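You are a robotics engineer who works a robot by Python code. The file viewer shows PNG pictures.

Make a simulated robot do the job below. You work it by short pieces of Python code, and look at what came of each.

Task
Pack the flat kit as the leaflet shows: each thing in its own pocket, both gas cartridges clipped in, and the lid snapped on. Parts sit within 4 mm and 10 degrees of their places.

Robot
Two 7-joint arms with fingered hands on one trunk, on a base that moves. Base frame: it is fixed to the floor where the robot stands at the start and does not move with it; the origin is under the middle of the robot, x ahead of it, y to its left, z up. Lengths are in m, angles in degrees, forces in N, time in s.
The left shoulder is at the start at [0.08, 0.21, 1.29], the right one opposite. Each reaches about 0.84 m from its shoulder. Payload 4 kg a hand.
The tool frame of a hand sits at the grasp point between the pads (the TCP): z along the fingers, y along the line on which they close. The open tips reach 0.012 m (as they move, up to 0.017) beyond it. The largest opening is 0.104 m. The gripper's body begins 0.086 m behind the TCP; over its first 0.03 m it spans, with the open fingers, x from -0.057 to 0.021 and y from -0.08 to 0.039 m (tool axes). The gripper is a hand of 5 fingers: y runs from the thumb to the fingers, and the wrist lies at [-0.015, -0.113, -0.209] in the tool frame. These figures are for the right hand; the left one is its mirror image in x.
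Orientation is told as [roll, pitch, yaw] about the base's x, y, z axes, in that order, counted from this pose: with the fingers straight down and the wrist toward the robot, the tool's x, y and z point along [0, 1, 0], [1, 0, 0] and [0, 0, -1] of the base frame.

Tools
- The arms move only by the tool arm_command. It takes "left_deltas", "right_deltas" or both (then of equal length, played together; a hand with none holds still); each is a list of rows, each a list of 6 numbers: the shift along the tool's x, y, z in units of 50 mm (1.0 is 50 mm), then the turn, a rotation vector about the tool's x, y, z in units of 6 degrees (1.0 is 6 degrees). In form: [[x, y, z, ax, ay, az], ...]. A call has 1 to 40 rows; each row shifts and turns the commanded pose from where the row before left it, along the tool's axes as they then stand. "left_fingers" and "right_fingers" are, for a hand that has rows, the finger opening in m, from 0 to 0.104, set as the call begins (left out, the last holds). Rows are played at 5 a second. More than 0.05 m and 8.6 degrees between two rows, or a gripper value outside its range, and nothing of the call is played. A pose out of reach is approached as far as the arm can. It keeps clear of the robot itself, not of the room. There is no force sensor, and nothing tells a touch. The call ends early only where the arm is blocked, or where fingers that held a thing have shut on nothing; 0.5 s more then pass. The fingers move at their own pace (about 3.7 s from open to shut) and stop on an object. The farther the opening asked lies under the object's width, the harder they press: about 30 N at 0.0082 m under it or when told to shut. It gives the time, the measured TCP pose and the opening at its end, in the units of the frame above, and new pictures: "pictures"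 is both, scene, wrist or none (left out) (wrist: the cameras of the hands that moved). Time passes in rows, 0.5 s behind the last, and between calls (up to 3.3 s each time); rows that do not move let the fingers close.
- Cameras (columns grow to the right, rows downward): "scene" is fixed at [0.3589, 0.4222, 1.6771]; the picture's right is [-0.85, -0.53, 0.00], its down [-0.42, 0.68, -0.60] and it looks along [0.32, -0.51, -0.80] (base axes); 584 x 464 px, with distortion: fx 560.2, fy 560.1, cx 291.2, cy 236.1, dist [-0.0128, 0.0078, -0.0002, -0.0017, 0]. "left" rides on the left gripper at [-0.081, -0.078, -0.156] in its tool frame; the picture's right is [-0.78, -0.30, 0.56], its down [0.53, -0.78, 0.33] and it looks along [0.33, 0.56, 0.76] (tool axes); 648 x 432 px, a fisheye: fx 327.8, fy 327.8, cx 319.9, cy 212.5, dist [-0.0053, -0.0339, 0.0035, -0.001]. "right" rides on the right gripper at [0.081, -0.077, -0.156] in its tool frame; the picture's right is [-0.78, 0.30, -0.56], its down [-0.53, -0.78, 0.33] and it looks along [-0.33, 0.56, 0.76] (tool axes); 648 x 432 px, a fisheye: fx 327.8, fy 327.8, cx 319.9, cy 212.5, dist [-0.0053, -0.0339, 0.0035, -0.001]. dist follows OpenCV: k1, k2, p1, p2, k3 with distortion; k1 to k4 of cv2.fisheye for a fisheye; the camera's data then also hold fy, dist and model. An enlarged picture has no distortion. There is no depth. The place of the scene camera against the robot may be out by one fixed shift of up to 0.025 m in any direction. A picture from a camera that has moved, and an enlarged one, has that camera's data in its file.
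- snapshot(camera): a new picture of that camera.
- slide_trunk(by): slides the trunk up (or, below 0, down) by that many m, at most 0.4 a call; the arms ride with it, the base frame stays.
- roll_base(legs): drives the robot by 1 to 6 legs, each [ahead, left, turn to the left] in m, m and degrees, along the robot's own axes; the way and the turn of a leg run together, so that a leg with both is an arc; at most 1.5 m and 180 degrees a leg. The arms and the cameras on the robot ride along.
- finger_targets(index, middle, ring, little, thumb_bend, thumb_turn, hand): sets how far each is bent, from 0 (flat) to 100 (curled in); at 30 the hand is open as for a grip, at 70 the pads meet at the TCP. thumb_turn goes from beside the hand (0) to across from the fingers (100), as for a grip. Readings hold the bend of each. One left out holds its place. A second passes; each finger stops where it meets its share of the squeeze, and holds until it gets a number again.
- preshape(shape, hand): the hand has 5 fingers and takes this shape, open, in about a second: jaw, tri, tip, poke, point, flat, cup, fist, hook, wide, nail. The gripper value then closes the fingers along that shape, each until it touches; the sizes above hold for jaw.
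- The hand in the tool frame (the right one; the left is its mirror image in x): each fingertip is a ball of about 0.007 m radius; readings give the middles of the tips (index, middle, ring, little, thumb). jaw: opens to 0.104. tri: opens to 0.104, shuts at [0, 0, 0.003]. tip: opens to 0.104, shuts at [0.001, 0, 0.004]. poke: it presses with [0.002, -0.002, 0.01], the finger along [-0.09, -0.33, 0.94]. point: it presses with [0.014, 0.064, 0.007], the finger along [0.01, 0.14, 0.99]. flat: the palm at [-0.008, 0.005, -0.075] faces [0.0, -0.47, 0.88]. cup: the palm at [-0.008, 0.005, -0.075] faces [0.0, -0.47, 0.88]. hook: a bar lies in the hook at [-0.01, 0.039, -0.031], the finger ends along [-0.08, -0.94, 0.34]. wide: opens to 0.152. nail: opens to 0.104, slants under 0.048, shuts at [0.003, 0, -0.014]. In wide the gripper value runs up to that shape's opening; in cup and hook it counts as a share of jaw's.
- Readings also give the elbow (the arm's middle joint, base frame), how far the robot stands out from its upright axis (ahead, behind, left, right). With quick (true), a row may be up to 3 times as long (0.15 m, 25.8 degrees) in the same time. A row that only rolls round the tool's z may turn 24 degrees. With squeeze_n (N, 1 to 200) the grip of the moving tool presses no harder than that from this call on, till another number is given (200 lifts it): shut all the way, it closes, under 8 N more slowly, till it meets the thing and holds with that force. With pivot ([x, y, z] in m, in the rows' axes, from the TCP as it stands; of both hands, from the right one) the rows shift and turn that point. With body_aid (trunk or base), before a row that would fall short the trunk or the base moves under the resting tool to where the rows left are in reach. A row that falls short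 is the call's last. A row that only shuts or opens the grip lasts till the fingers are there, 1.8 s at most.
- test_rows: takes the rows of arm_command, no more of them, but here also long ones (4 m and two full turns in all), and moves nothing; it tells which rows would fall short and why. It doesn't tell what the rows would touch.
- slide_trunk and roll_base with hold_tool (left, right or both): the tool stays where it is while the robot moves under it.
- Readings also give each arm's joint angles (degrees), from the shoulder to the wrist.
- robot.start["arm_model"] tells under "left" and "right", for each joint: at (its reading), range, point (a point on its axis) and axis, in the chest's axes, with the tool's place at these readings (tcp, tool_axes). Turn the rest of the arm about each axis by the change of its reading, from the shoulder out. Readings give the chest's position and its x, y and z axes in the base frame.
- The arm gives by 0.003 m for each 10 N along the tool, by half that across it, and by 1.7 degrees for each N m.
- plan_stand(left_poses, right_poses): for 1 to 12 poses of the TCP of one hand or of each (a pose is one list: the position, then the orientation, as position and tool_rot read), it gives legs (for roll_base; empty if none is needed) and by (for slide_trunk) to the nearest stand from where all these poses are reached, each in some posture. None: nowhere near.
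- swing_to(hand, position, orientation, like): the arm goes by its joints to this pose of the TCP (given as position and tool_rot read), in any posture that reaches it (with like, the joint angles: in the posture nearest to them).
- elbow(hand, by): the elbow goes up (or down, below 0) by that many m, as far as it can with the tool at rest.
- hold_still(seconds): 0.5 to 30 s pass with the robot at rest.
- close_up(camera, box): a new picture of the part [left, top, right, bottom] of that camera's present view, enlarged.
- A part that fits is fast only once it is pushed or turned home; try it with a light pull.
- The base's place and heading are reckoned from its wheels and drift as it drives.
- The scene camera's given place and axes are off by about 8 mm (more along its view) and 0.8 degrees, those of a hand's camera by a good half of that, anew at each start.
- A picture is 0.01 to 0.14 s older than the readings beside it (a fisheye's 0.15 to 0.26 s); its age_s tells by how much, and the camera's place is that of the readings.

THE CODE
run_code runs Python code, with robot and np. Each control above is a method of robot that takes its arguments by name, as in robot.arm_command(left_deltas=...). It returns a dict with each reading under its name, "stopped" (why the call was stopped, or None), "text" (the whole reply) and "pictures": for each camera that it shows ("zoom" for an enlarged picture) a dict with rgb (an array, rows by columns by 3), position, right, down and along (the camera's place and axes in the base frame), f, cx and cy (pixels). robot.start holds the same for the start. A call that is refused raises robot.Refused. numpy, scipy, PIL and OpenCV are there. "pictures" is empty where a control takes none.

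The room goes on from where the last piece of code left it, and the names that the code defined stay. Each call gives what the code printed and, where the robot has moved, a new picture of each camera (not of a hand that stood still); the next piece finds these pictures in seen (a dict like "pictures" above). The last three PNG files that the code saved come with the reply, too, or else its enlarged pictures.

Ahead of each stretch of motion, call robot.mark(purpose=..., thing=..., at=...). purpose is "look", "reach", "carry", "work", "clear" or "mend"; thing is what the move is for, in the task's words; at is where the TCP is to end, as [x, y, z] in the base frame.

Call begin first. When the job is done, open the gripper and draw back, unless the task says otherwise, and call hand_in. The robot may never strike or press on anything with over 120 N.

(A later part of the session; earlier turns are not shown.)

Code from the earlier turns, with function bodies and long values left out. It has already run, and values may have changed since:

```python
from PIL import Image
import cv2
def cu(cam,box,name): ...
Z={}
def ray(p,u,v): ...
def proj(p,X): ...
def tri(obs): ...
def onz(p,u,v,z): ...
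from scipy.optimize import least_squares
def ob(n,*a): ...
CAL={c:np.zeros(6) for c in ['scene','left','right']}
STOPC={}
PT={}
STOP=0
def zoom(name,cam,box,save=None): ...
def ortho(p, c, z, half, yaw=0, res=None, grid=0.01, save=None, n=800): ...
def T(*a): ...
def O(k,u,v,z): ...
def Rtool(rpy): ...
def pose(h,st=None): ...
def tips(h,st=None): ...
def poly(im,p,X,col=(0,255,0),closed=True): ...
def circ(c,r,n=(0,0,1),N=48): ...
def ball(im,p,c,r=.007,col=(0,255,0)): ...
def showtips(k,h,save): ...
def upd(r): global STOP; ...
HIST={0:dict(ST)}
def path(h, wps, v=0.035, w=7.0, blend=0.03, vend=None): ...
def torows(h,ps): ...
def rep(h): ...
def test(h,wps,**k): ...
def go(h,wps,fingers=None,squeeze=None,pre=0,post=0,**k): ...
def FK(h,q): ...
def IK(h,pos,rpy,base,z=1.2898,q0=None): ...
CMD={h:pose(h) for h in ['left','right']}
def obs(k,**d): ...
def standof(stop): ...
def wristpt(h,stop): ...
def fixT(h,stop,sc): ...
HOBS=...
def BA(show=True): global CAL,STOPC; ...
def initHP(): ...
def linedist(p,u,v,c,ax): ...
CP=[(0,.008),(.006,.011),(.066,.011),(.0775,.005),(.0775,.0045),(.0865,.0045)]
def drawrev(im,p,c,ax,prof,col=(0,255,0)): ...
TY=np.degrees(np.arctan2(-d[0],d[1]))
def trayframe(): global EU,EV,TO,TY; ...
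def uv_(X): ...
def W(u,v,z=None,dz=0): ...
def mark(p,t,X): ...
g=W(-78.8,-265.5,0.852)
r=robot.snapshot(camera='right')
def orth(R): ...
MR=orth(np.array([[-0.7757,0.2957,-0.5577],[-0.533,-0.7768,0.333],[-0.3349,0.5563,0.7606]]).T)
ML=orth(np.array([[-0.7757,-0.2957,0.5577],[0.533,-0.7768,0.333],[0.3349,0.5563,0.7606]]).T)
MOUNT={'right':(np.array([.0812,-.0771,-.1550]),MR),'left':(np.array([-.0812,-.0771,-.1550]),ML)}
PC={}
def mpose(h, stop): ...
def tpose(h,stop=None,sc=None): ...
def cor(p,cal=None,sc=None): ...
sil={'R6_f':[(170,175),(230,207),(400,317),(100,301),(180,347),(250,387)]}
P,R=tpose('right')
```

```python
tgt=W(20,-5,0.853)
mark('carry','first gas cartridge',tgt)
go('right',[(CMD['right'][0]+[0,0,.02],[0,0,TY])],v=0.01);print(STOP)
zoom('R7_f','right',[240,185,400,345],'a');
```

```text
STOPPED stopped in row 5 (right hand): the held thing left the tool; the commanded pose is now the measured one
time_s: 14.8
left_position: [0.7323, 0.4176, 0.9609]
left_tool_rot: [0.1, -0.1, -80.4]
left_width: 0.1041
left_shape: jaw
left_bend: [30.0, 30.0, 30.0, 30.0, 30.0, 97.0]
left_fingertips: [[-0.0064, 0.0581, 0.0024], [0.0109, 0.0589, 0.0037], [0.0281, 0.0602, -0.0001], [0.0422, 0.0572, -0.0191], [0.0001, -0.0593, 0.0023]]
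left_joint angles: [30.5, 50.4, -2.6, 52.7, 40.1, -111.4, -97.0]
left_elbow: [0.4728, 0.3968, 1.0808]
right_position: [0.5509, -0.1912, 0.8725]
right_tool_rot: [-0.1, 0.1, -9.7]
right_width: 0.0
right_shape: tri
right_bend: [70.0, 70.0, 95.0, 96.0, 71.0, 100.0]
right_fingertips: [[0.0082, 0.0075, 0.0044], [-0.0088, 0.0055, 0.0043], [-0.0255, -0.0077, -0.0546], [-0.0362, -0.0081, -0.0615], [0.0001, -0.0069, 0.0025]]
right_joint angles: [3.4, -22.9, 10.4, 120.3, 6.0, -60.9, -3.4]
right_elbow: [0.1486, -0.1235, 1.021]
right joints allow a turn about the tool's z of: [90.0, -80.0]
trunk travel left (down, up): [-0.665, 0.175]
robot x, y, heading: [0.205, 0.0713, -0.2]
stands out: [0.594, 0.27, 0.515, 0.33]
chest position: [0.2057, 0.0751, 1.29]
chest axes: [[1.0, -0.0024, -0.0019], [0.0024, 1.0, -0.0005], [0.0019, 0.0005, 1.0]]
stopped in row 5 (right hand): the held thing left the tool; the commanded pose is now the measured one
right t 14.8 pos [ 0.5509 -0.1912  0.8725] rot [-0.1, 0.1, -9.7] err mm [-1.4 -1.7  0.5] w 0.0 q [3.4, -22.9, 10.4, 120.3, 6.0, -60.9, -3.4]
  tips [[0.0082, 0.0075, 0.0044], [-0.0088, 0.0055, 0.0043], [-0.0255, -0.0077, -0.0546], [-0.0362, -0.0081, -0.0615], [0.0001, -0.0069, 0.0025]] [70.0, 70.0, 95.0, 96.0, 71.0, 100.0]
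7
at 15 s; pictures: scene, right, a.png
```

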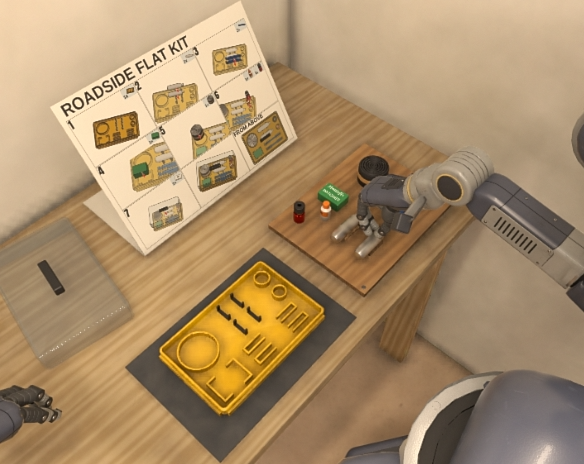

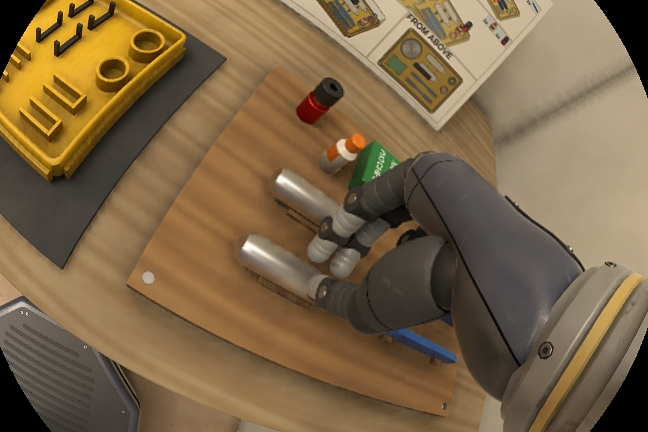

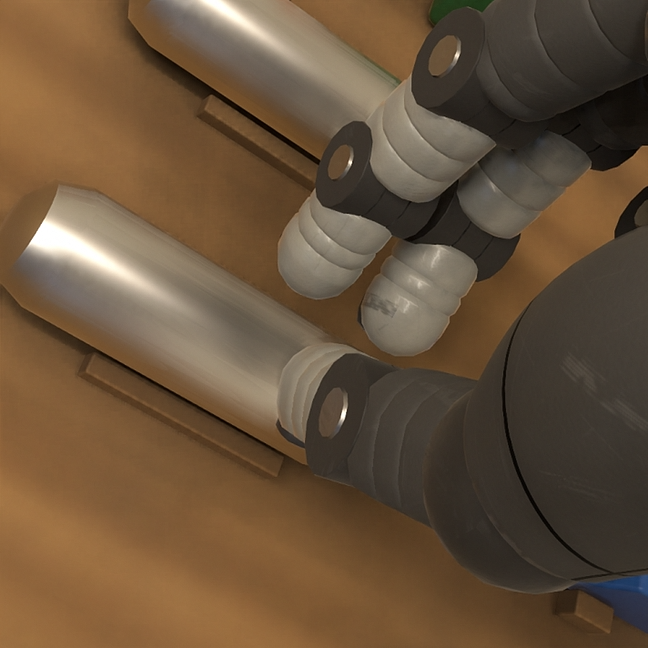

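```python
def go(h,wps,fingers=None,squeeze=None,pre=0,post=0,**k):
    ps=path(h,wps,**k) if wps else []
    rows=[[0.]*6]*pre+torows(h,ps)+[[0.]*6]*post
    a={h+'_deltas':rows}
    if fingers is not None: a[h+'_fingers']=fingers
    if squeeze is not None: a['squeeze_n']=squeeze
    r=upd(robot.arm_command(**a))
    if ps: CMD[h]=ps[-1]
    rep(h)
    if r.get('stopped'): CMD[h]=pose(h);raise RuntimeError(r['stopped'])
    return r
CMD['right']=pose('right')
g=np.array([.5512,-.1905,.8455])+EV*0.006
mark('mend','first gas cartridge',g)
go('right',[(g+[0,0,.018],[0,0,TY]),(g,[0,0,TY])],fingers=0.036,pre=4,v=0.01)
go('right',[],fingers=0.0,squeeze=20,post=2);print(STOP)
zoom('R9_f','right',[240,185,400,345]);showtips('R9_f','right','a')
zoom('S9_f','scene',[335,195,415,275]);showtips('S9_f','right','b')
```

```text
right t 17.9 pos [ 0.5513 -0.1844  0.8443] rot [-0.1, 0.1, -9.7] err mm [-0.9  0.2 -1.2] w 0.0367 q [3.2, -24.1, 8.5, 115.8, 4.2, -54.9, -1.6]
  tips [[0.0101, 0.0251, 0.004], [-0.0091, 0.024, 0.0045], [-0.0255, -0.0077, -0.0546], [-0.0369, -0.0081, -0.0619], [-0.0002, -0.0261, 0.0034]] [56.0, 57.0, 95.0, 96.0, 56.0, 100.0]
right t 19.8 pos [ 0.5522 -0.1854  0.8446] rot [-0.1, 0.1, -9.6] err mm [-0.  -0.8 -0.9] w 0.0185 q [3.2, -24.1, 8.5, 115.8, 4.3, -55.0, -1.7]
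  tips [[0.0075, 0.0165, 0.0039], [-0.0097, 0.0158, 0.0035], [-0.025, -0.0074, -0.0614], [-0.0375, -0.0073, -0.0691], [-0.0003, -0.0152, 0.0018]] [63.0, 64.0, 100.0, 100.0, 63.0, 100.0]
9
at 20 s; pictures: scene, right, a.png, b.png
```

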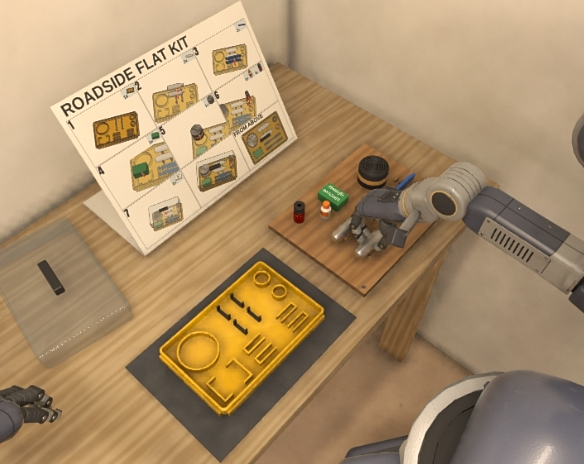

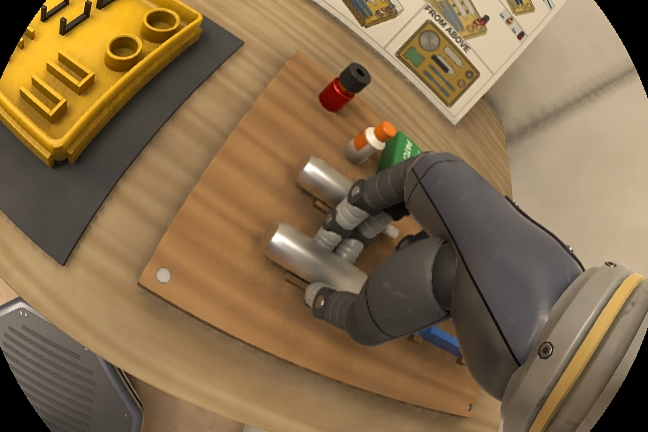

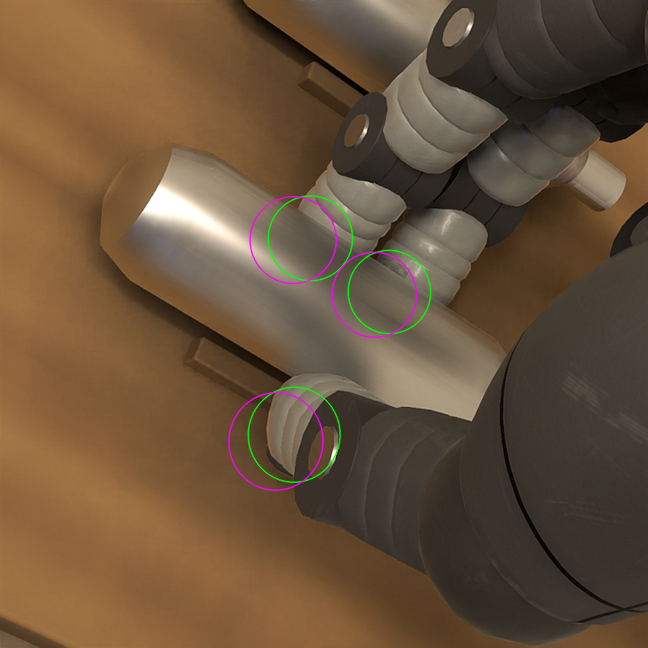

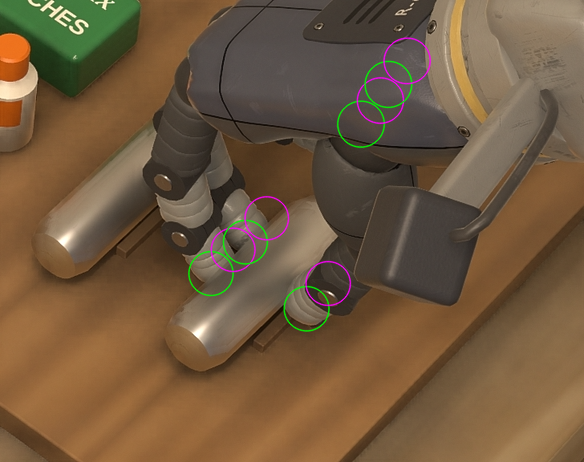

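```python
tgt=W(20,0,0.8415);print(tgt)
mark('carry','first gas cartridge',tgt)
c=CMD['right'][0]
go('right',[([c[0],c[1],.895],[0,0,TY]),([tgt[0],tgt[1],.895],[0,0,TY]),([tgt[0],tgt[1],.864],[0,0,TY])],v=0.022,blend=0.025);print(STOP)
zoom('R10_f','right',[225,175,405,355],'a')
zoom('S10_f','scene',[205,255,295,335],'b')
zoom('L10_f','left',[315,0,405,80],'c');
```

```text
[0.6928 0.0578 0.8415]
right t 24.0 pos [0.6933 0.0588 0.8625] rot [-0.1, -0.1, -9.7] err mm [ 0.5  1.  -1.5] w 0.018 q [-18.2, 16.8, -20.2, 84.8, -21.9, -75.5, 49.2]
  tips [[0.0075, 0.0165, 0.0039], [-0.0097, 0.0158, 0.0035], [-0.0244, -0.0036, -0.0661], [-0.0371, -0.0063, -0.0711], [-0.0009, -0.0154, 0.0023]] [64.0, 64.0, 100.0, 100.0, 63.0, 100.0]
10
at 24 s; pictures: scene, right, a.png, b.png, c.png
```

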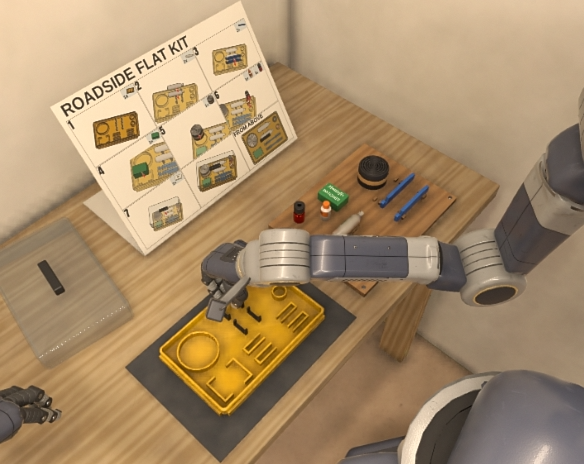

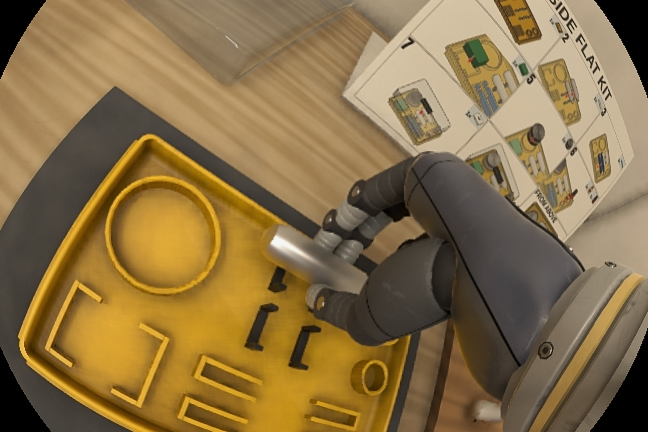

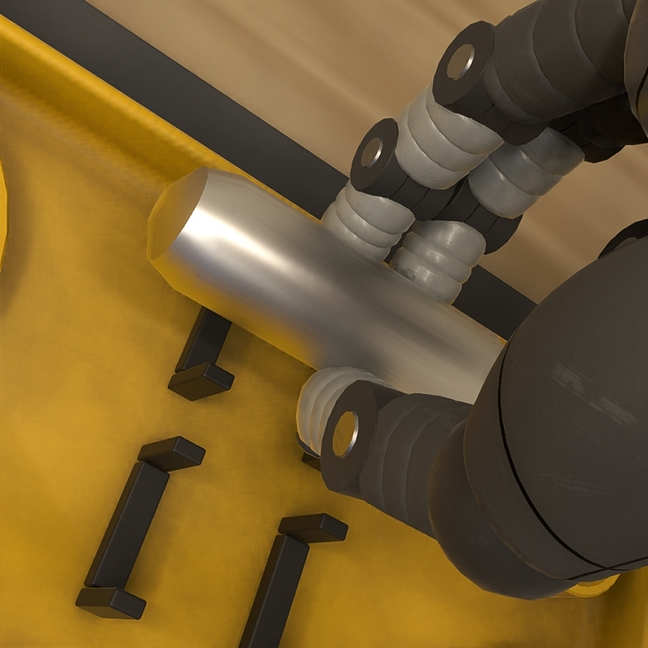

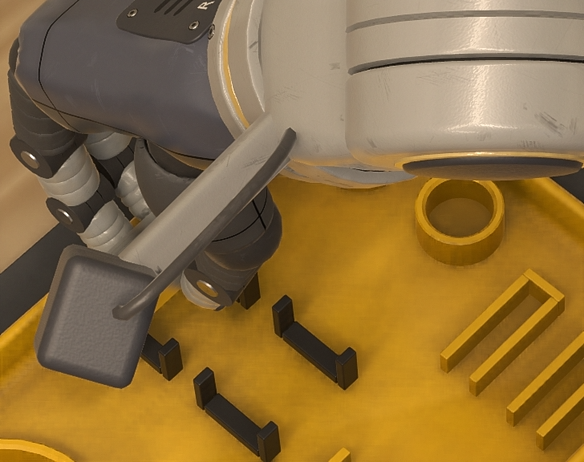

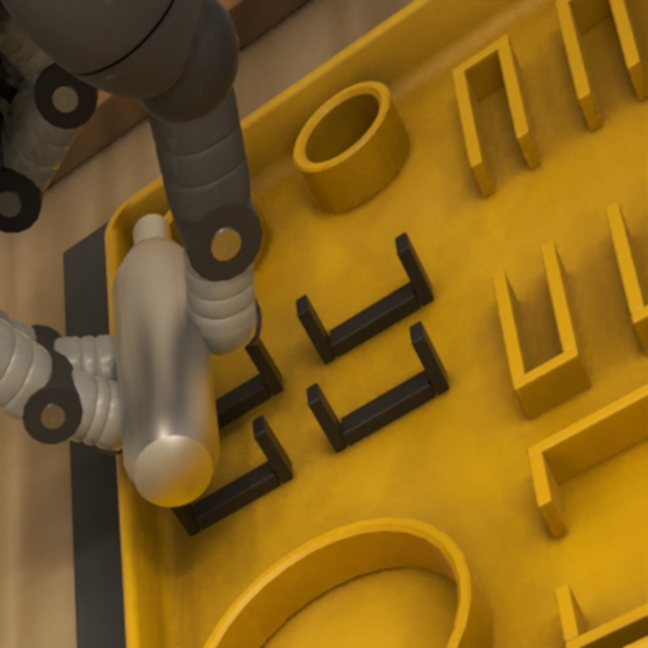

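```python
Z['L10_f']['stop']=10
zoom('R10_t','right',[40,170,290,425],'a')
zoom('R10_u','right',[230,280,400,432],'b')
zoom('L10_t','left',[315,0,470,135],'c');
```

```text
at 24 s; pictures: a.png, b.png, c.png
```

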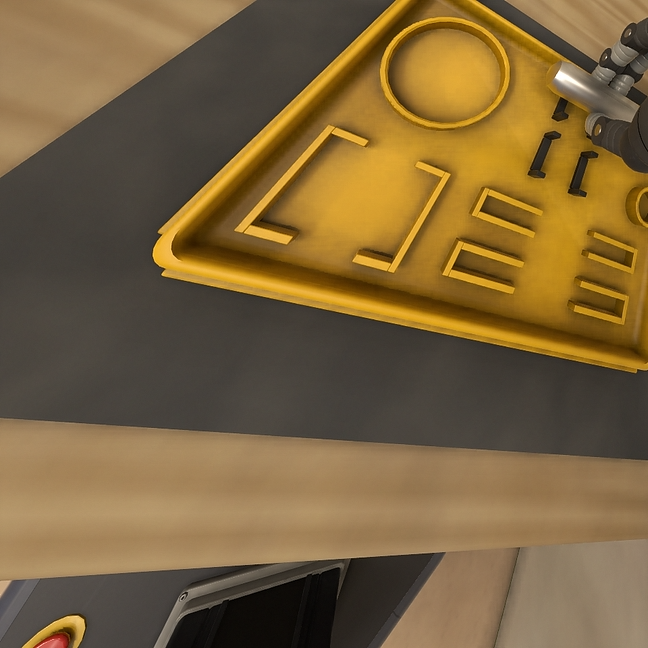

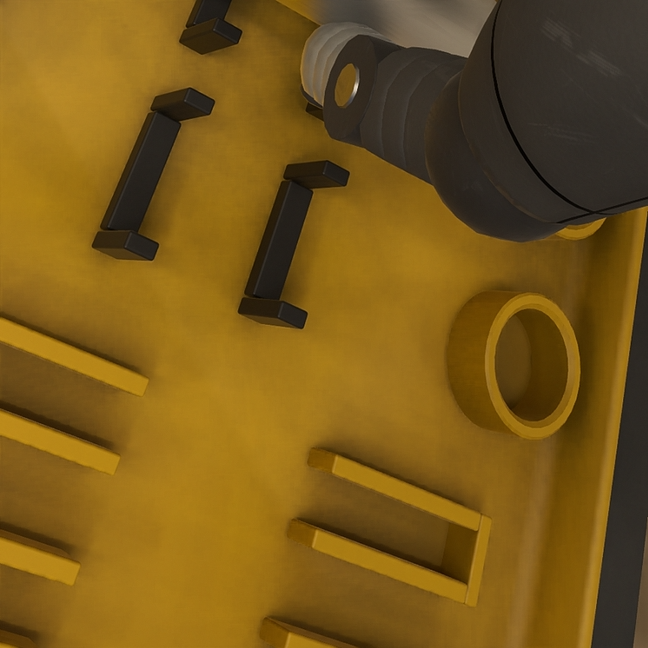

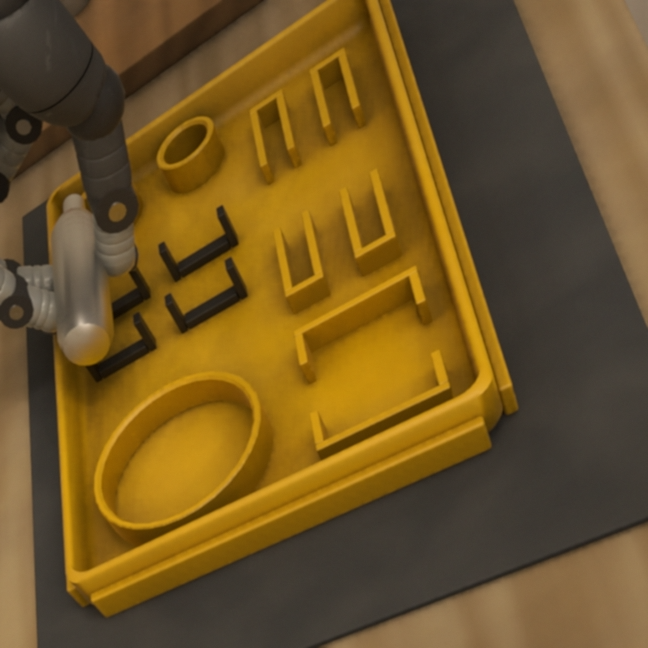

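```python
obs('R10_t',pFL=(331,125),pNL=(234,230),pNR=(394,272),pFR=(450,174),l1FL=(485,187),l1NL=(472,215),l2FL=(460,239),l2NL=(443,274),l1FR=(637,249),l1NR=(632,274),l2FR=(628,296),l2NR=(622,325))
obs('R10_u',ring2=(532,365),l1FR=(492,518),l1NR=(476,607),c1LN=(228,31),c2LF=(200,100),c2LN=(142,247),c2RF=(336,173),c2RN=(291,314))
obs('R10_f',c1LN=(220,377),c2LF=(189,450),c2LN=(128,604),c2RF=(334,527))
obs('L10_f',ring2=(342,128),c1LN=(258,421),c2LF=(312,388),c2LN=(415,326),c2RF=(301,299),c2RN=(401,237),l1FR=(452,69),l1NR=(509,35),l1FL=(514,389),l1NL=(579,354),pFR=(529,451))
obs('L10_t',pFL=(317,448),pNL=(450,388),pNR=(417,266),pFR=(295,332),l2FR=(311,69),l2NR=(344,48),matFR=(21,216))
HOBS['dip10']=[('R10_f','right',10,371,152),('L10_f','right',10,53,416),('S10_f','right',10,65,215)]
HOBS['th10']=[('R10_f','right',10,346,434),('L10_f','right',10,226,244),('S10_f','right',10,205,287)]
initHP();BA(['screwL','ring1','c1LF','neck2','glue','matFR']);trayframe();print(TO,TY)
def fitcyl(sil,c0,r=.011,axis='v'):
    def un(x): 
        a=-EV+EU*x[2]+np.array([0,0,x[3]]);return c0+EU*x[0]+[0,0,x[1]],a/np.linalg.norm(a)
    ps={k:cor(Z[k]) for k in sil}
    def f(x):
        c,a=un(x);return np.r_[[(abs(linedist(ps[k],u,v,c,a))-r)/.0003 for k in sil for u,v in sil[k]],x[2:]/.05]
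    s=least_squares(f,np.zeros(4),x_scale=.001);print('res',(s.fun*.3).round(1),'yaw,pitch',np.degrees(s.x[2:]));return un(s.x)
P,R=tpose('right');print('tcp',uv_(P))
c,a=fitcyl({'R10_f':[(260,185),(315,218),(480,328),(200,302),(250,333),(300,362)],'L10_f':[(114,290),(117,370),(122,440),(214,390),(219,440)]},P)
print(uv_(c),R.T@(c-P))
e=T('R10_f',178,213,'L10_f',174,470);print(uv_(e[0]),e[1])
print('itip',R.T@(T('R10_f',346,238,'L10_f',112,424)[0]-P),'ttip',R.T@(T('R10_f',335,405,'L10_f',226,325)[0]-P))
for k,nm in(('R10_f','a'),('L10_f','b')):
    p=cor(Z[k]);im=p['rgb'].copy();drawrev(im,p,c+a*((e[0]-c)@a),a,CP)
    for t in tips('right'): ball(im,p,P+R@(pose('right')[1].T@(t-pose('right')[0])))
    Image.fromarray(im).save(nm+'.png')
```

```text
scene [ 7.2  1.8 11.1] [ 0.42  0.06 -0.69] sd [2.3 2.2 3. ]
left [ 0.3 -0.5  2.7] [ 0.51  0.2  -0.22] sd [1.4 1.1 2.3]
right [-1.1 -1.3 -5. ] [-0.03 -0.33 -0.11] sd [1.4 1.1 2.3]
('left', 0) [ 0.  -0.1 -0.1] [ 0.01 -0.09 -0.01] [ 0.  -2.7  0.1]
('left', 2) [-0.3  0.4 -0.6] [ 0.04  0.03 -0.01] [-0.4 -0.1 -0.3]
('left', 10) [ 0.1 -0.3 -0.2] [ 0.05  0.16 -0.09] [-0.7 -0.8  0. ]
('right', 0) [-0.   0.1 -0. ] [0.07 0.03 0.01] [-0.4 -0.1 -0.8]
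('right', 2) [-0.1  0.5  0.4] [-0.06  0.05 -0.12] [ 0.4 -0.3  0.2]
('right', 4) [ 0.2 -0.   1.5] [-0.21 -0.07  0.48] [0.6 0.4 0.5]
('right', 6) [-0.1 -0.2 -0.8] [ 0.02  0.04 -0.13] [ 0.2 -0.4 -0.8]
('right', 10) [ 0.1 -0.4  0.1] [ 0.22 -0.11 -0.07] [0.5 0.9 0.6]
('stand', 0) [ 0.2 -1.3 -0. ] [ 0.   -0.   -0.04] 
ring1 [ 0.6788 -0.0162  0.845 ] [1.1 1.  2.5] {}
c1LF [0.708  0.072  0.8482] [1.1 1.  2.5] {}
matFR [ 0.7213 -0.0817  0.828 ] [1.2 1.1 2.6] {}
glue [ 0.6561 -0.1977  0.8802] [1.2 1.2 2.6] {}
screwL [ 0.5208 -0.0988  0.8371] [1.2 1.1 2.6] {}
neck2 [ 0.5439 -0.2287  0.8507] [1.3 1.3 2.6] {}
dip [ 0.013   0.0536 -0.0169] [1.1, 1.3, 0.9, 0.8]
pip [ 0.0148  0.0447 -0.0406] [1.3, 0.6, 1.3, 0.7]
th [ 0.0084 -0.0532 -0.0233] [0.2, 0.1, 0.2]
dip4 [ 0.0174  0.0336 -0.0175] [0.2, 0.4]
th4 [ 0.0057 -0.0369 -0.019 ] [0.1, 0.3]
dip6 [ 0.0147  0.0241 -0.0127] [0.1, 0.3]
th6 [ 0.0068 -0.0244 -0.0204] [0.6, 1.4]
pip6 [ 0.0173  0.0318 -0.0379] [0.3, 0.7]
dip10 [ 0.0148  0.0254 -0.0136] [0.7, 0.7, 0.8]
th10 [ 0.0066 -0.0253 -0.021 ] [1.7, 0.5, 3.5]
[0.673  0.0617 0.8482] -9.667633584979983
tcp [20.9099  1.523  14.9324]
res [-0.1  0.3 -0.1 -0.2  0.1 -0.  -0.1  0.1 -0.3 -0.1  0.1 -0.  -0. ] yaw,pitch [-0.0948 -0.2684]
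[20.8758  1.523  19.1564] [ 0.     -0.     -0.0042]
[21.6353 40.7349 17.0245] [0.2 0.2]
itip [0.0062 0.0175 0.0018] ttip [-0.0016 -0.0141  0.0001]
at 24 s; pictures: a.png, b.png
```

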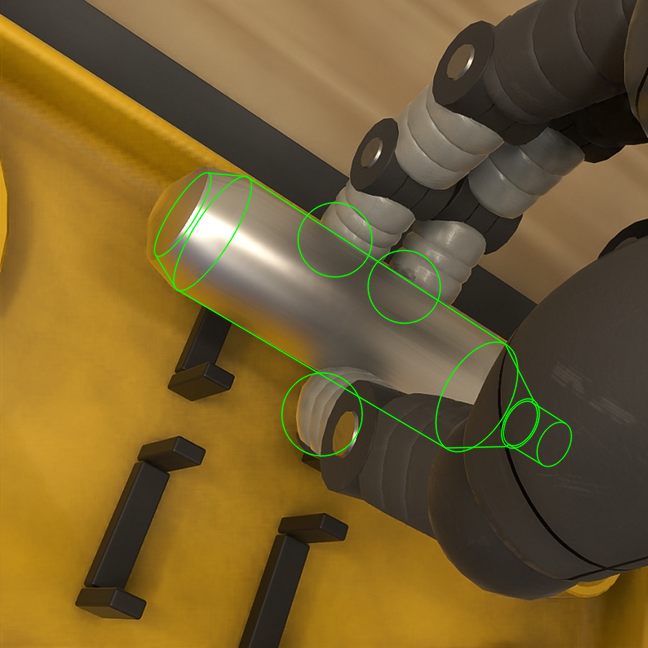

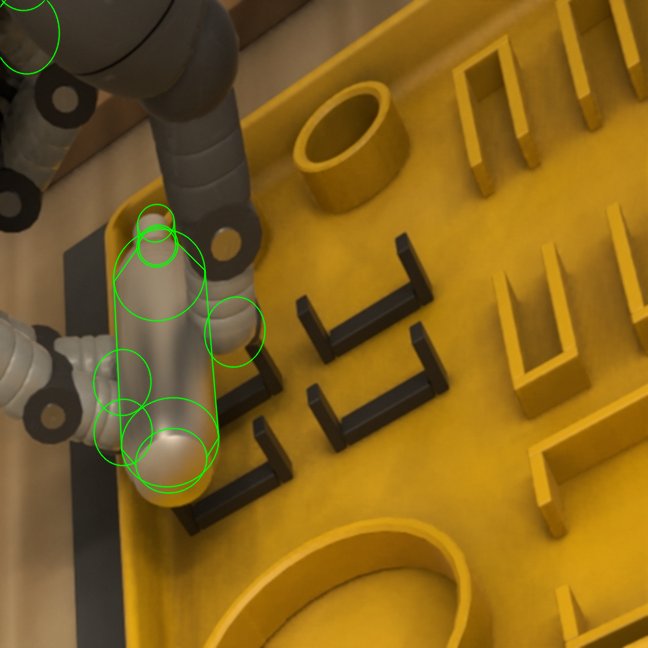

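```python
def onv(k,u,v,vv):
    o,d=ray(cor(Z[k]),u,v);t=(vv/1000-(o-TO)@EV)/(d@EV);return uv_(o+t*d)
print('saddle',onv('R10_f',137,461,19),onv('R10_f',170,476,13),'floor',onv('R10_f',76,604,19))
def Rt(pitch,yaw=0): return Rtool([0,pitch,TY+yaw])
cp,cR=CMD['right'];off=np.array([0,0,-.002])
axc=cp+cR@off+EU*(-.0009)+EV*(-.0007)+[0,0,-.009]
tg=axc-Rt(-25)@off
test('right',[(tg,Rt(-25))])
go('right',[(tg,Rt(-25))],v=0.004,w=5);print(STOP)
zoom('R11_f','right',[225,175,405,355],'a')
zoom('R11_u','right',[150,280,400,432],'b')
zoom('L11_f','left',[315,0,405,80],'c');
```

```text
saddle [ -8.8098  19.     -14.3684] [ -9.196  13.    -11.763] floor [-34.057   19.     -14.3727]
every row is in reach
right fingertips at the last pose, as now bent (base frame): [[0.711, 0.062, 0.857], [0.708, 0.045, 0.858], [0.658, 0.037, 0.912], [0.652, 0.026, 0.916], [0.681, 0.058, 0.846]]
right t 26.6 pos [0.6941 0.0578 0.8538] rot [0.2, -24.9, -9.7] err mm [ 1.4  0.7 -1.4] w 0.018 q [-20.7, 4.5, -25.2, 83.5, -56.4, -58.3, 74.6]
  tips [[0.0075, 0.0165, 0.0039], [-0.0097, 0.0158, 0.0035], [-0.0244, -0.0036, -0.0661], [-0.0371, -0.0063, -0.0711], [-0.0009, -0.0154, 0.0023]] [64.0, 64.0, 100.0, 100.0, 63.0, 100.0]
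11
at 27 s; pictures: scene, right, a.png, b.png, c.png
```

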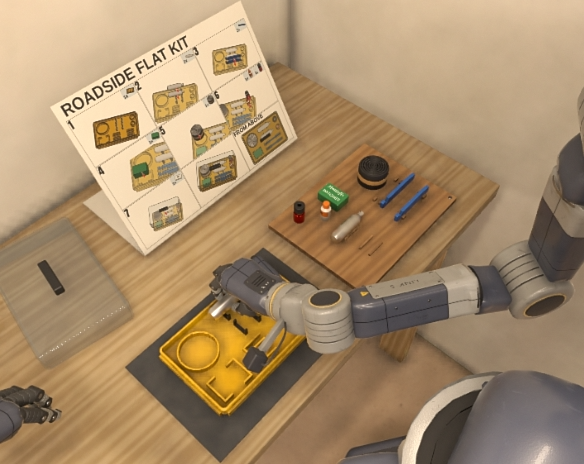

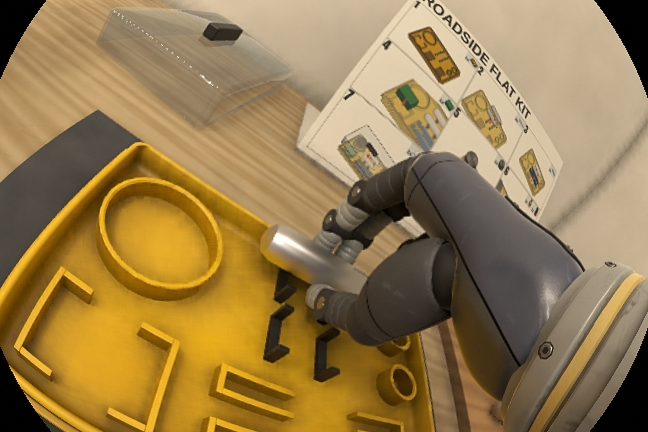

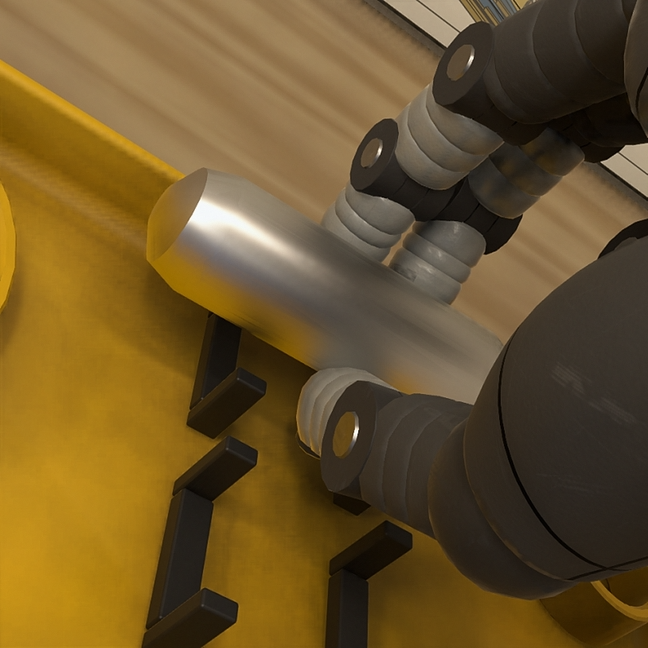

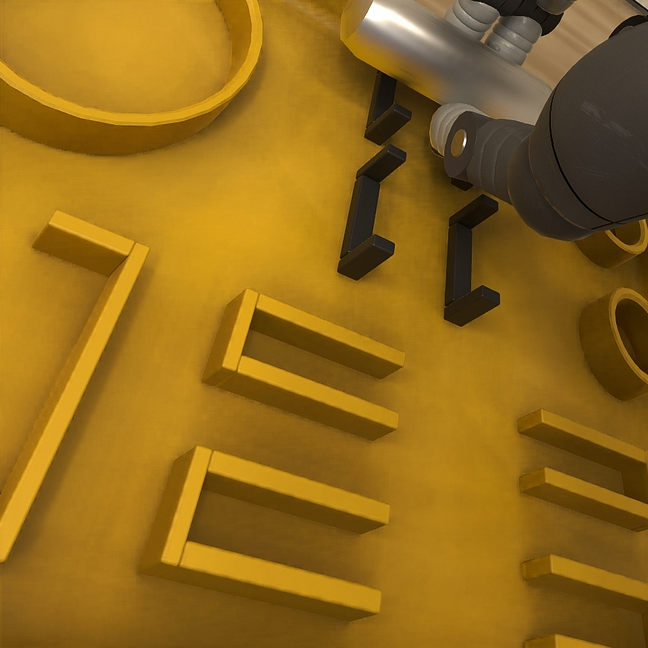

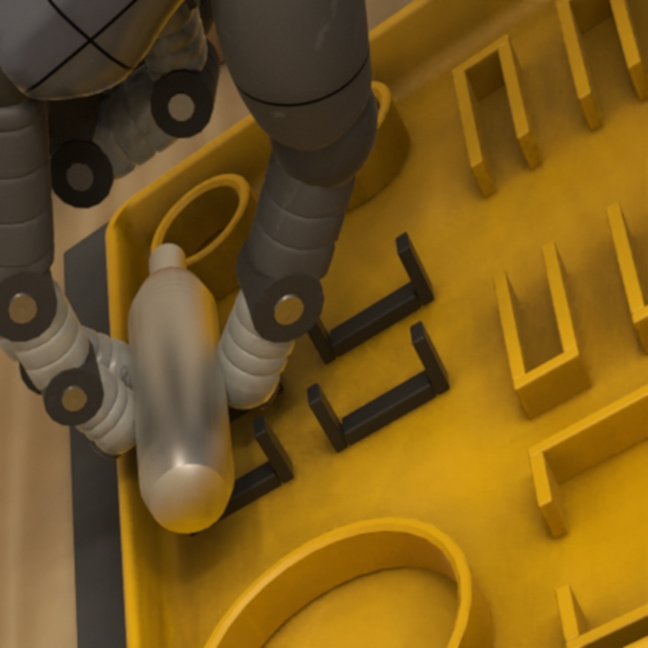

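```python
LSTOP=10
def zoom(name,cam,box,save=None):
    r=robot.close_up(camera=cam,box=[int(round(b)) for b in box]);p=r['pictures']['zoom']
    p['cam']=cam;p['stop']={'scene':0,'left':LSTOP,'right':STOP}[cam];Z[name]=p
    if save: Image.fromarray(p['rgb']).save(save+'.png')
    return p
Z['L11_f']['stop']=10
obs('R11_u',pFR=(151,247),l1FL=(246,288),l1NL=(221,367),l2FL=(196,446),l2NL=(159,563),c1LN=(403,110),c2LF=(397,152),c2LN=(383,243),c2RF=(490,201),c2RN=(490,294))
obs('R11_f',c1LN=(252,380),c2LF=(242,448),c2LN=(219,603),c2RF=(398,532))
HOBS['dip10']+=[('R11_f','right',11,371,152),('L11_f','right',11,73,398)]
HOBS['th10']+=[('R11_f','right',11,346,434),('L11_f','right',11,288,309)]
BA(['screwL','ring1','c1LF','neck2','glue','matFR']);trayframe();print(TO,TY)
P,R=tpose('right');print('tcp',uv_(P))
c,a=fitcyl({'R11_f':[(260,186),(315,219),(480,329),(200,303),(250,334),(300,363)],'L11_f':[(129,320),(134,400),(140,470),(229,425),(234,470)]},P)
print(uv_(c),R.T@(c-P))
e=T('R11_f',178,214,'L11_f',188,498);print(uv_(e[0]),e[1])
print('saddle',onv('R11_f',185,489,19),onv('R11_f',213,501,13),'floor',onv('R11_f',186,423,19),onv('R11_u',337,270,19),onv('R11_u',202,380,42.1))
```

```text
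scene [ 7.   2.7 14.6] [ 0.41  0.06 -0.74] sd [2.3 2.1 2.4]
left [ 1.5 -0.6  4.8] [ 0.47  0.22 -0.23] sd [1.1 1.  1.7]
right [-2.4 -1.4 -2.8] [-0.09 -0.32 -0.14] sd [1.2 1.  1.7]
('left', 0) [-0.  -0.1 -0.2] [ 0.01 -0.08 -0.03] [-0.  -2.7 -0.1]
('left', 2) [-0.3  0.4 -0.6] [0.02 0.03 0.01] [-0.5 -0.2 -0.3]
('left', 10) [ 0.1 -0.3 -0. ] [ 0.04  0.17 -0.07] [-0.7 -0.9  0.2]
('right', 0) [ 0.1  0.  -0.1] [0.09 0.03 0.02] [-0.  -0.1 -0.8]
('right', 2) [-0.1  0.4  0.3] [-0.06  0.06 -0.08] [ 0.4 -0.3  0.1]
('right', 4) [ 0.1 -0.1  1.6] [-0.2  -0.08  0.52] [0.5 0.4 0.6]
('right', 6) [-0.2 -0.3 -0.6] [ 0.03  0.03 -0.09] [ 0.  -0.4 -0.6]
('right', 10) [-0.2 -0.7  0.1] [ 0.2  -0.04 -0.03] [-0.   0.5  0.5]
('right', 11) [ 0.7  0.7 -0.1] [-0.01 -0.   -0.11] [0.6 0.4 0.4]
('stand', 0) [ 0.3 -1.5 -0. ] [ 0.   -0.   -0.01] 
ring1 [ 0.6789 -0.0162  0.843 ] [1.  0.9 1.9] {}
c1LF [0.708  0.0718 0.8461] [1.  0.9 1.9] {}
matFR [ 0.7214 -0.0815  0.8259] [1.1 1.  2. ] {}
glue [ 0.6565 -0.1974  0.8781] [1.1 1.1 1.9] {}
screwL [ 0.5213 -0.0988  0.8352] [1.2 1.  2. ] {}
neck2 [ 0.5445 -0.2284  0.8487] [1.2 1.2 2. ] {}
dip [ 0.0133  0.0542 -0.0147] [1.2, 1.3, 0.9, 1.0]
pip [ 0.0152  0.0452 -0.0384] [1.2, 0.5, 1.3, 0.8]
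th [ 0.0087 -0.0525 -0.0212] [0.1, 0.3, 0.1]
dip4 [ 0.0177  0.0341 -0.0154] [0.2, 0.4]
th4 [ 0.006  -0.0362 -0.0169] [0.1, 0.3]
dip6 [ 0.015   0.0246 -0.0106] [0.1, 0.2]
th6 [ 0.0071 -0.0238 -0.0183] [0.6, 1.4]
pip6 [ 0.0176  0.0324 -0.0357] [0.3, 0.7]
dip10 [ 0.0154  0.0257 -0.0118] [0.7, 0.3, 1.6, 0.7, 2.0]
th10 [ 0.007  -0.0249 -0.0191] [0.8, 0.9, 3.4, 0.8, 1.5]
[0.6731 0.0615 0.8461] -9.577537320064598
tcp [21.9277  0.3372  8.1411]
res [-0.1  0.3 -0.1 -0.1  0.1  0.  -0.  -0.  -0.4 -0.3 -0.1  0.1 -0.1] yaw,pitch [ 0.6101 -0.9494]
[22.0665  0.3372  9.7677] [ 0.      0.0008 -0.0014]
[22.7485 39.9434  8.8178] [0.3 0.3]
saddle [-10.092   19.     -10.4108] [ -8.632  13.    -11.715] floor [  5.5076  19.     -14.5226] [-34.1211  19.     -14.5687] [-64.241   42.1    -13.5777]
at 27 s; pictures: none, as the robot has not moved
```

```python
cp,cR=CMD['right']
p1=cp+EU*(-.002)+EV*.0005+[0,0,-.001];p2=p1+[0,0,-.0065]
go('right',[(p1,Rt(-25,-.3)),(p2,Rt(-25,-.3))],v=0.003,blend=0.001);print(STOP)
zoom('R12_f','right',[225,175,405,355],'a')
zoom('S12_f','scene',[195,265,275,345],'b')
zoom('L12_f','left',[315,0,405,80],'c');
```

```text
right t 28.2 pos [0.6928 0.0573 0.8472] rot [0.2, -24.9, -9.7] err mm [ 2.  -0.6 -0.5] w 0.0176 q [-20.7, 4.2, -25.2, 82.3, -57.3, -57.7, 76.0]
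  tips [[0.0071, 0.0152, 0.004], [-0.0097, 0.0158, 0.0035], [-0.0244, -0.0036, -0.0661], [-0.0371, -0.0063, -0.0711], [-0.0002, -0.0159, 0.0012]] [64.0, 64.0, 100.0, 100.0, 63.0, 100.0]
12
at 28 s; pictures: scene, right, a.png, b.png, c.png
```

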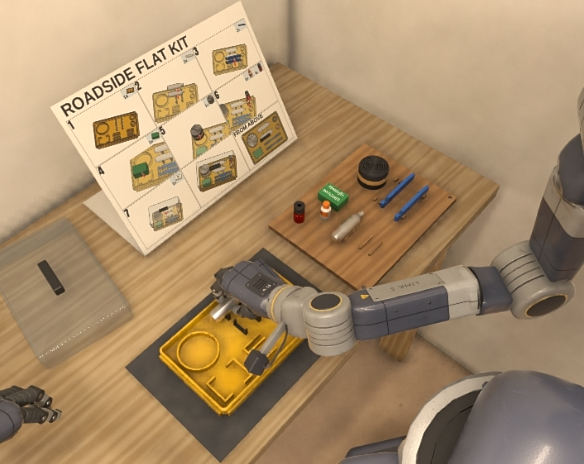

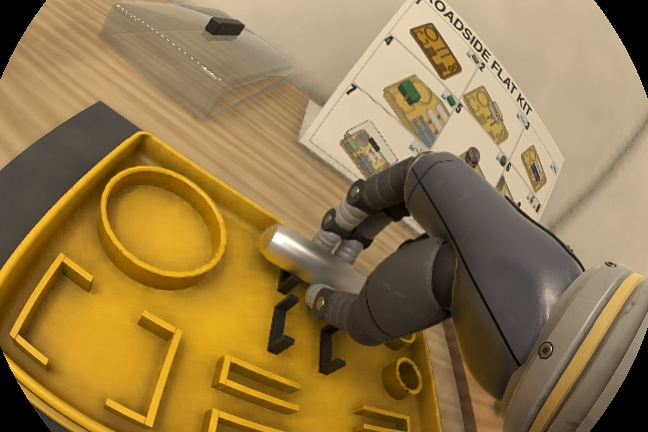

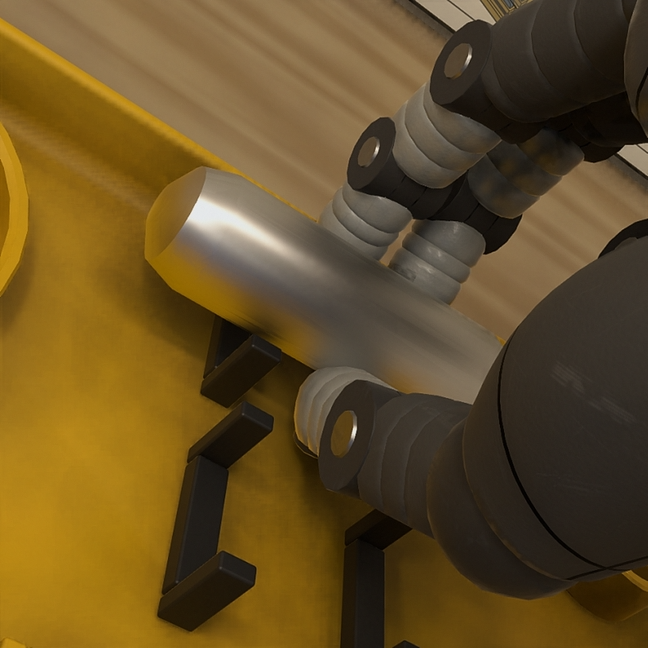

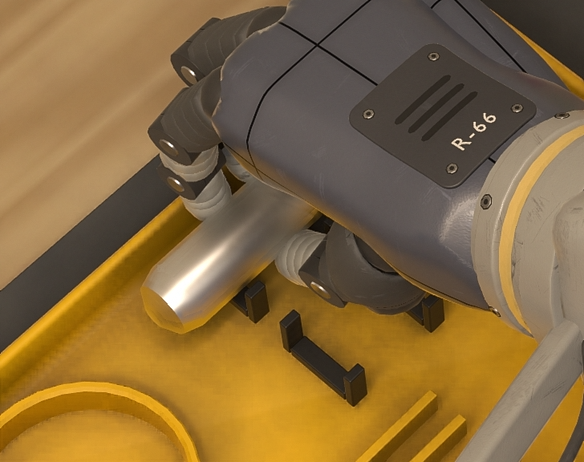

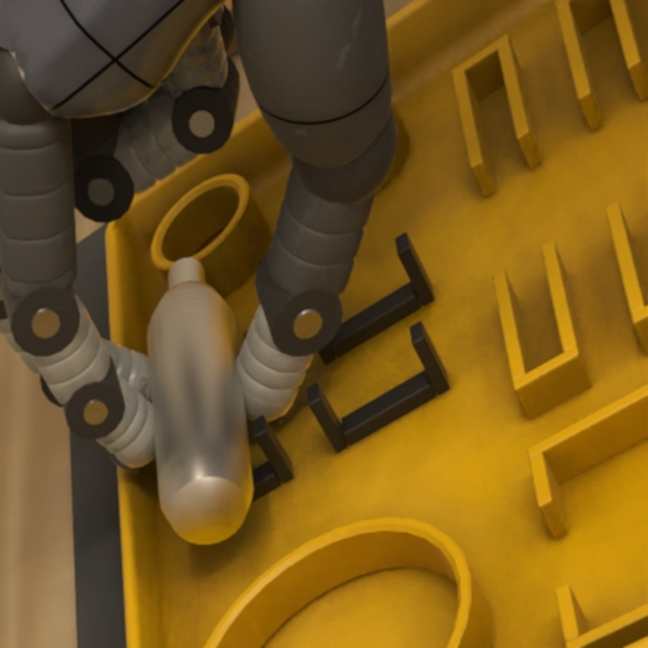

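```python
def locate(h='right',**pp):
    st=Z[list(pp)[0]]['stop']
    def f(x):
        sc=dict(STOPC);sc[(h,st)]=x
        return np.concatenate([(proj(cor(Z[k],None,sc),np.array([PT[n] for n in d]))-np.array(list(d.values()))).ravel() for k,d in pp.items()]+[x/np.array([.0012]*3+[.003]*3)])
    s=least_squares(f,np.zeros(6),x_scale=.001,loss='soft_l1',f_scale=2);STOPC[(h,st)]=s.x
    print('locate res',s.fun[:-6].round(1),'tcp',uv_(tpose(h,st)[0]).round(1),'rot',np.degrees(s.x[3:]).round(2))
locate(R12_f=dict(c1LN=(266,347),c2LF=(258,412),c2LN=(238,564)))
P,R=tpose('right')
c,a=fitcyl({'R12_f':[(260,185),(315,219),(480,328),(200,303),(250,334),(300,363)],'L12_f':[(148,335),(154,410),(160,485),(250,450),(253,485)],'S12_f':[(170,251),(190,233),(230,300),(260,271)]},P)
print(uv_(c),R.T@(c-P))
e=T('R12_f',176,213,'L12_f',207,511,'S12_f',164,311);print(uv_(e[0]),e[1])
```

```text
locate res [ 0.7 -1.  -0.4  0.8 -0.1  0.1] tcp [19.8 -1.3  2.2] rot [-0.02 -0.06 -0.03]
res [ 0.   0.3  0.  -0.   0.2  0.1  0.  -0.2 -0.4 -0.1 -0.2 -0.1 -0.1  0.  -0.3  0.  -0.1] yaw,pitch [ 0.4745 -0.6787]
[20.2685 -1.2946  3.5886] [ 0.      0.0011 -0.0011]
[20.5898 39.0338  2.5643] [0.6 0.4 0.7]
at 28 s; pictures: none, as the robot has not moved
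```

```python
cp,cR=CMD['right']
p1=cp+EV*.0012+[0,0,-.0005];p2=p1+[0,0,-.0045]
mark('work','first gas cartridge',p2)
go('right',[(p1,cR),(p2,cR)],v=0.003,blend=0.001);print(STOP)
zoom('R13_f','right',[225,175,405,355],'a')
zoom('S13_f','scene',[195,265,275,345],'b')
zoom('L13_f','left',[315,0,405,80],'c');
```

```text
right t 29.4 pos [0.6917 0.0594 0.8451] rot [0.3, -25.2, -9.6] err mm [0.7 0.3 2.4] w 0.0182 q [-20.9, 4.5, -25.4, 81.6, -57.6, -57.5, 76.8]
  tips [[0.0077, 0.0167, 0.004], [-0.0097, 0.0158, 0.0035], [-0.0244, -0.0036, -0.0661], [-0.0371, -0.0063, -0.0711], [-0.0005, -0.015, 0.0012]] [64.0, 64.0, 100.0, 100.0, 63.0, 100.0]
13
at 29 s; pictures: scene, a.png, b.png, c.png
```

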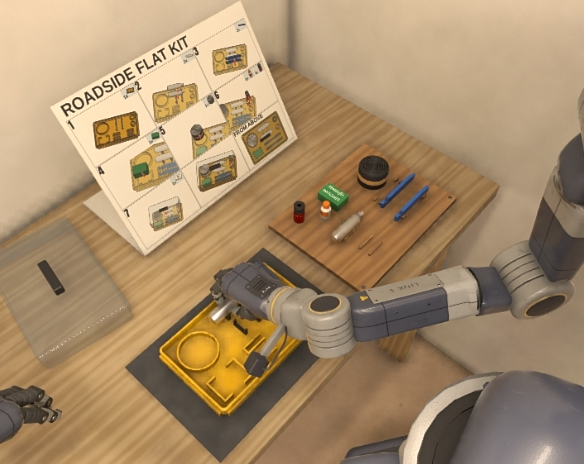

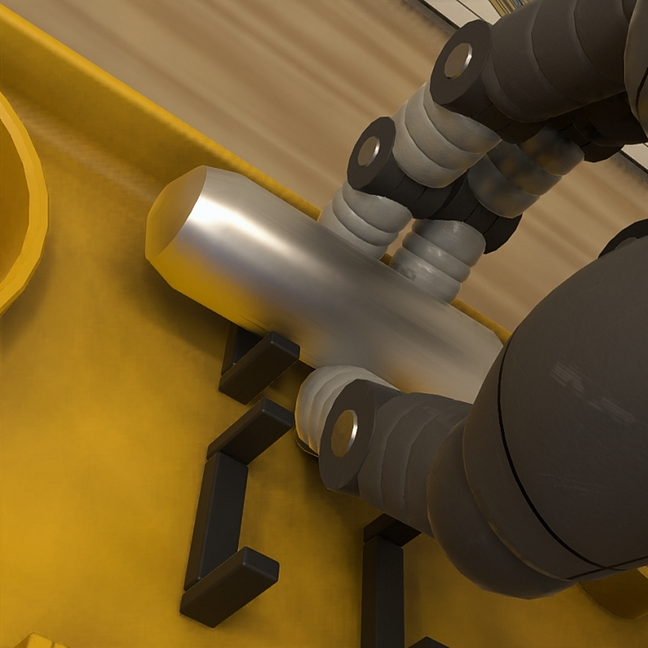

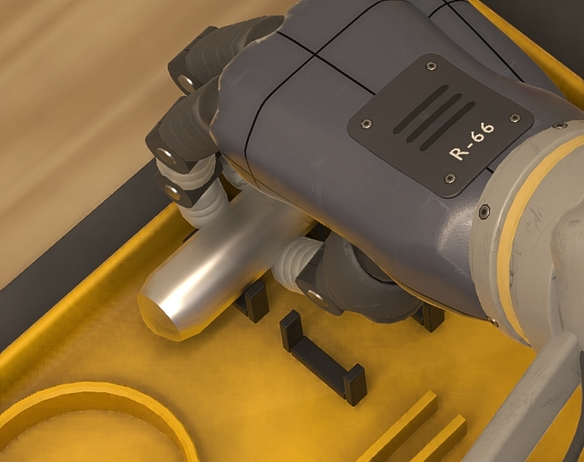

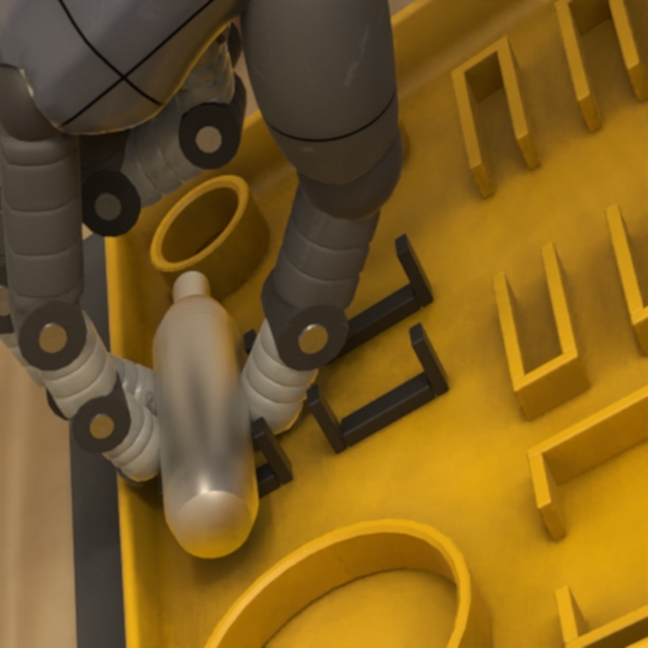

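```python
locate(R13_f=dict(c1LN=(284,342),c2LF=(278,410),c2LN=(261,559)))
P,R=tpose('right')
c,a=fitcyl({'R13_f':[(260,184),(315,218),(480,327),(200,302),(245,330),(300,362)],'L13_f':[(152,350),(158,425),(165,500),(254,465),(258,500)],'S13_f':[(165,260),(185,242),(227,307),(257,278)]},P)
print(uv_(c),R.T@(c-P))
e=T('R13_f',176,212,'L13_f',211,524,'S13_f',160,317);print(uv_(e[0]),e[1])
```

```text
locate res [ 1.1  0.7 -0.6 -1.1 -0.2  0.2] tcp [19.3  0.8 -0. ] rot [-0.02 -0.1  -0.07]
res [ 0.1  0.3  0.   0.   0.2  0.2  0.  -0.  -0.3 -0.3 -0.2 -0.1 -0.1  0.1 -0.2  0.1 -0.1] yaw,pitch [ 0.7957 -0.805 ]
[20.6542  0.8032  0.9982] [ 0.      0.0016 -0.0004]
[21.0418 40.6515  0.0909] [0.3 0.3 0.5]
at 29 s; pictures: none, as the robot has not moved
```

```python
cp,cR=CMD['right']
p2=cp+[0,0,-.005]
go('right',[(p2,cR)],v=0.003);print(STOP)
zoom('R14_f','right',[225,175,405,355],'a')
zoom('S14_f','scene',[195,265,275,345],'b')
zoom('L14_f','left',[315,0,405,80],'c');
def track(k1,k2,pts,w=22,s=60):
    a=cv2.cvtColor(Z[k1]['rgb'],cv2.COLOR_RGB2GRAY);b=cv2.cvtColor(Z[k2]['rgb'],cv2.COLOR_RGB2GRAY);out=[]
    a=cv2.copyMakeBorder(Z[k1]['rgb'],100,100,100,100,1);b=cv2.copyMakeBorder(Z[k2]['rgb'],100,100,100,100,1)
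    for u,v in pts:
        u=int(round(u))+100;v=int(round(v))+100
        m=cv2.matchTemplate(b[v-w-s:v+w+s+1,u-w-s:u+w+s+1],a[v-w:v+w+1,u-w:u+w+1],cv2.TM_CCOEFF_NORMED);_,q,_,(x,y)=cv2.minMaxLoc(m)
        x=min(max(x,1),2*s-1);y=min(max(y,1),2*s-1)
        dx=(m[y,x-1]-m[y,x+1])/(2*(m[y,x-1]-2*m[y,x]+m[y,x+1]));dy=(m[y-1,x]-m[y+1,x])/(2*(m[y-1,x]-2*m[y,x]+m[y+1,x]))
        out.append((round(float(x-s+dx),1),round(float(y-s+dy),1),round(q,2)))
    return out
print('L neck,base,pin,prong',track('L13_f','L14_f',[(191,283),(212,545),(101,427),(415,335)]))
print('S base,pin,prong',track('S13_f','S14_f',[(160,320),(171,191),(355,380)]))
```

```text
right t 30.4 pos [0.6912 0.0606 0.8435] rot [0.4, -25.2, -9.7] err mm [0.2 1.5 5.8] w 0.0188 q [-20.9, 4.4, -25.3, 81.4, -57.7, -57.1, 77.0]
  tips [[0.0077, 0.0167, 0.004], [-0.0097, 0.0158, 0.0035], [-0.0244, -0.0036, -0.0661], [-0.0371, -0.0063, -0.0711], [-0.0006, -0.0148, 0.0016]] [63.0, 63.0, 100.0, 100.0, 63.0, 100.0]
14
L neck,base,pin,prong [(-3.0, 4.0, 0.98), (1.7, 2.9, 1.0), (1.2, 4.2, 0.99), (-1.4, 2.2, 0.99)]
S base,pin,prong [(-0.1, 1.3, 1.0), (-0.5, 2.2, 0.95), (-0.0, -0.0, 1.0)]
at 30 s; pictures: scene, a.png, b.png, c.png
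```

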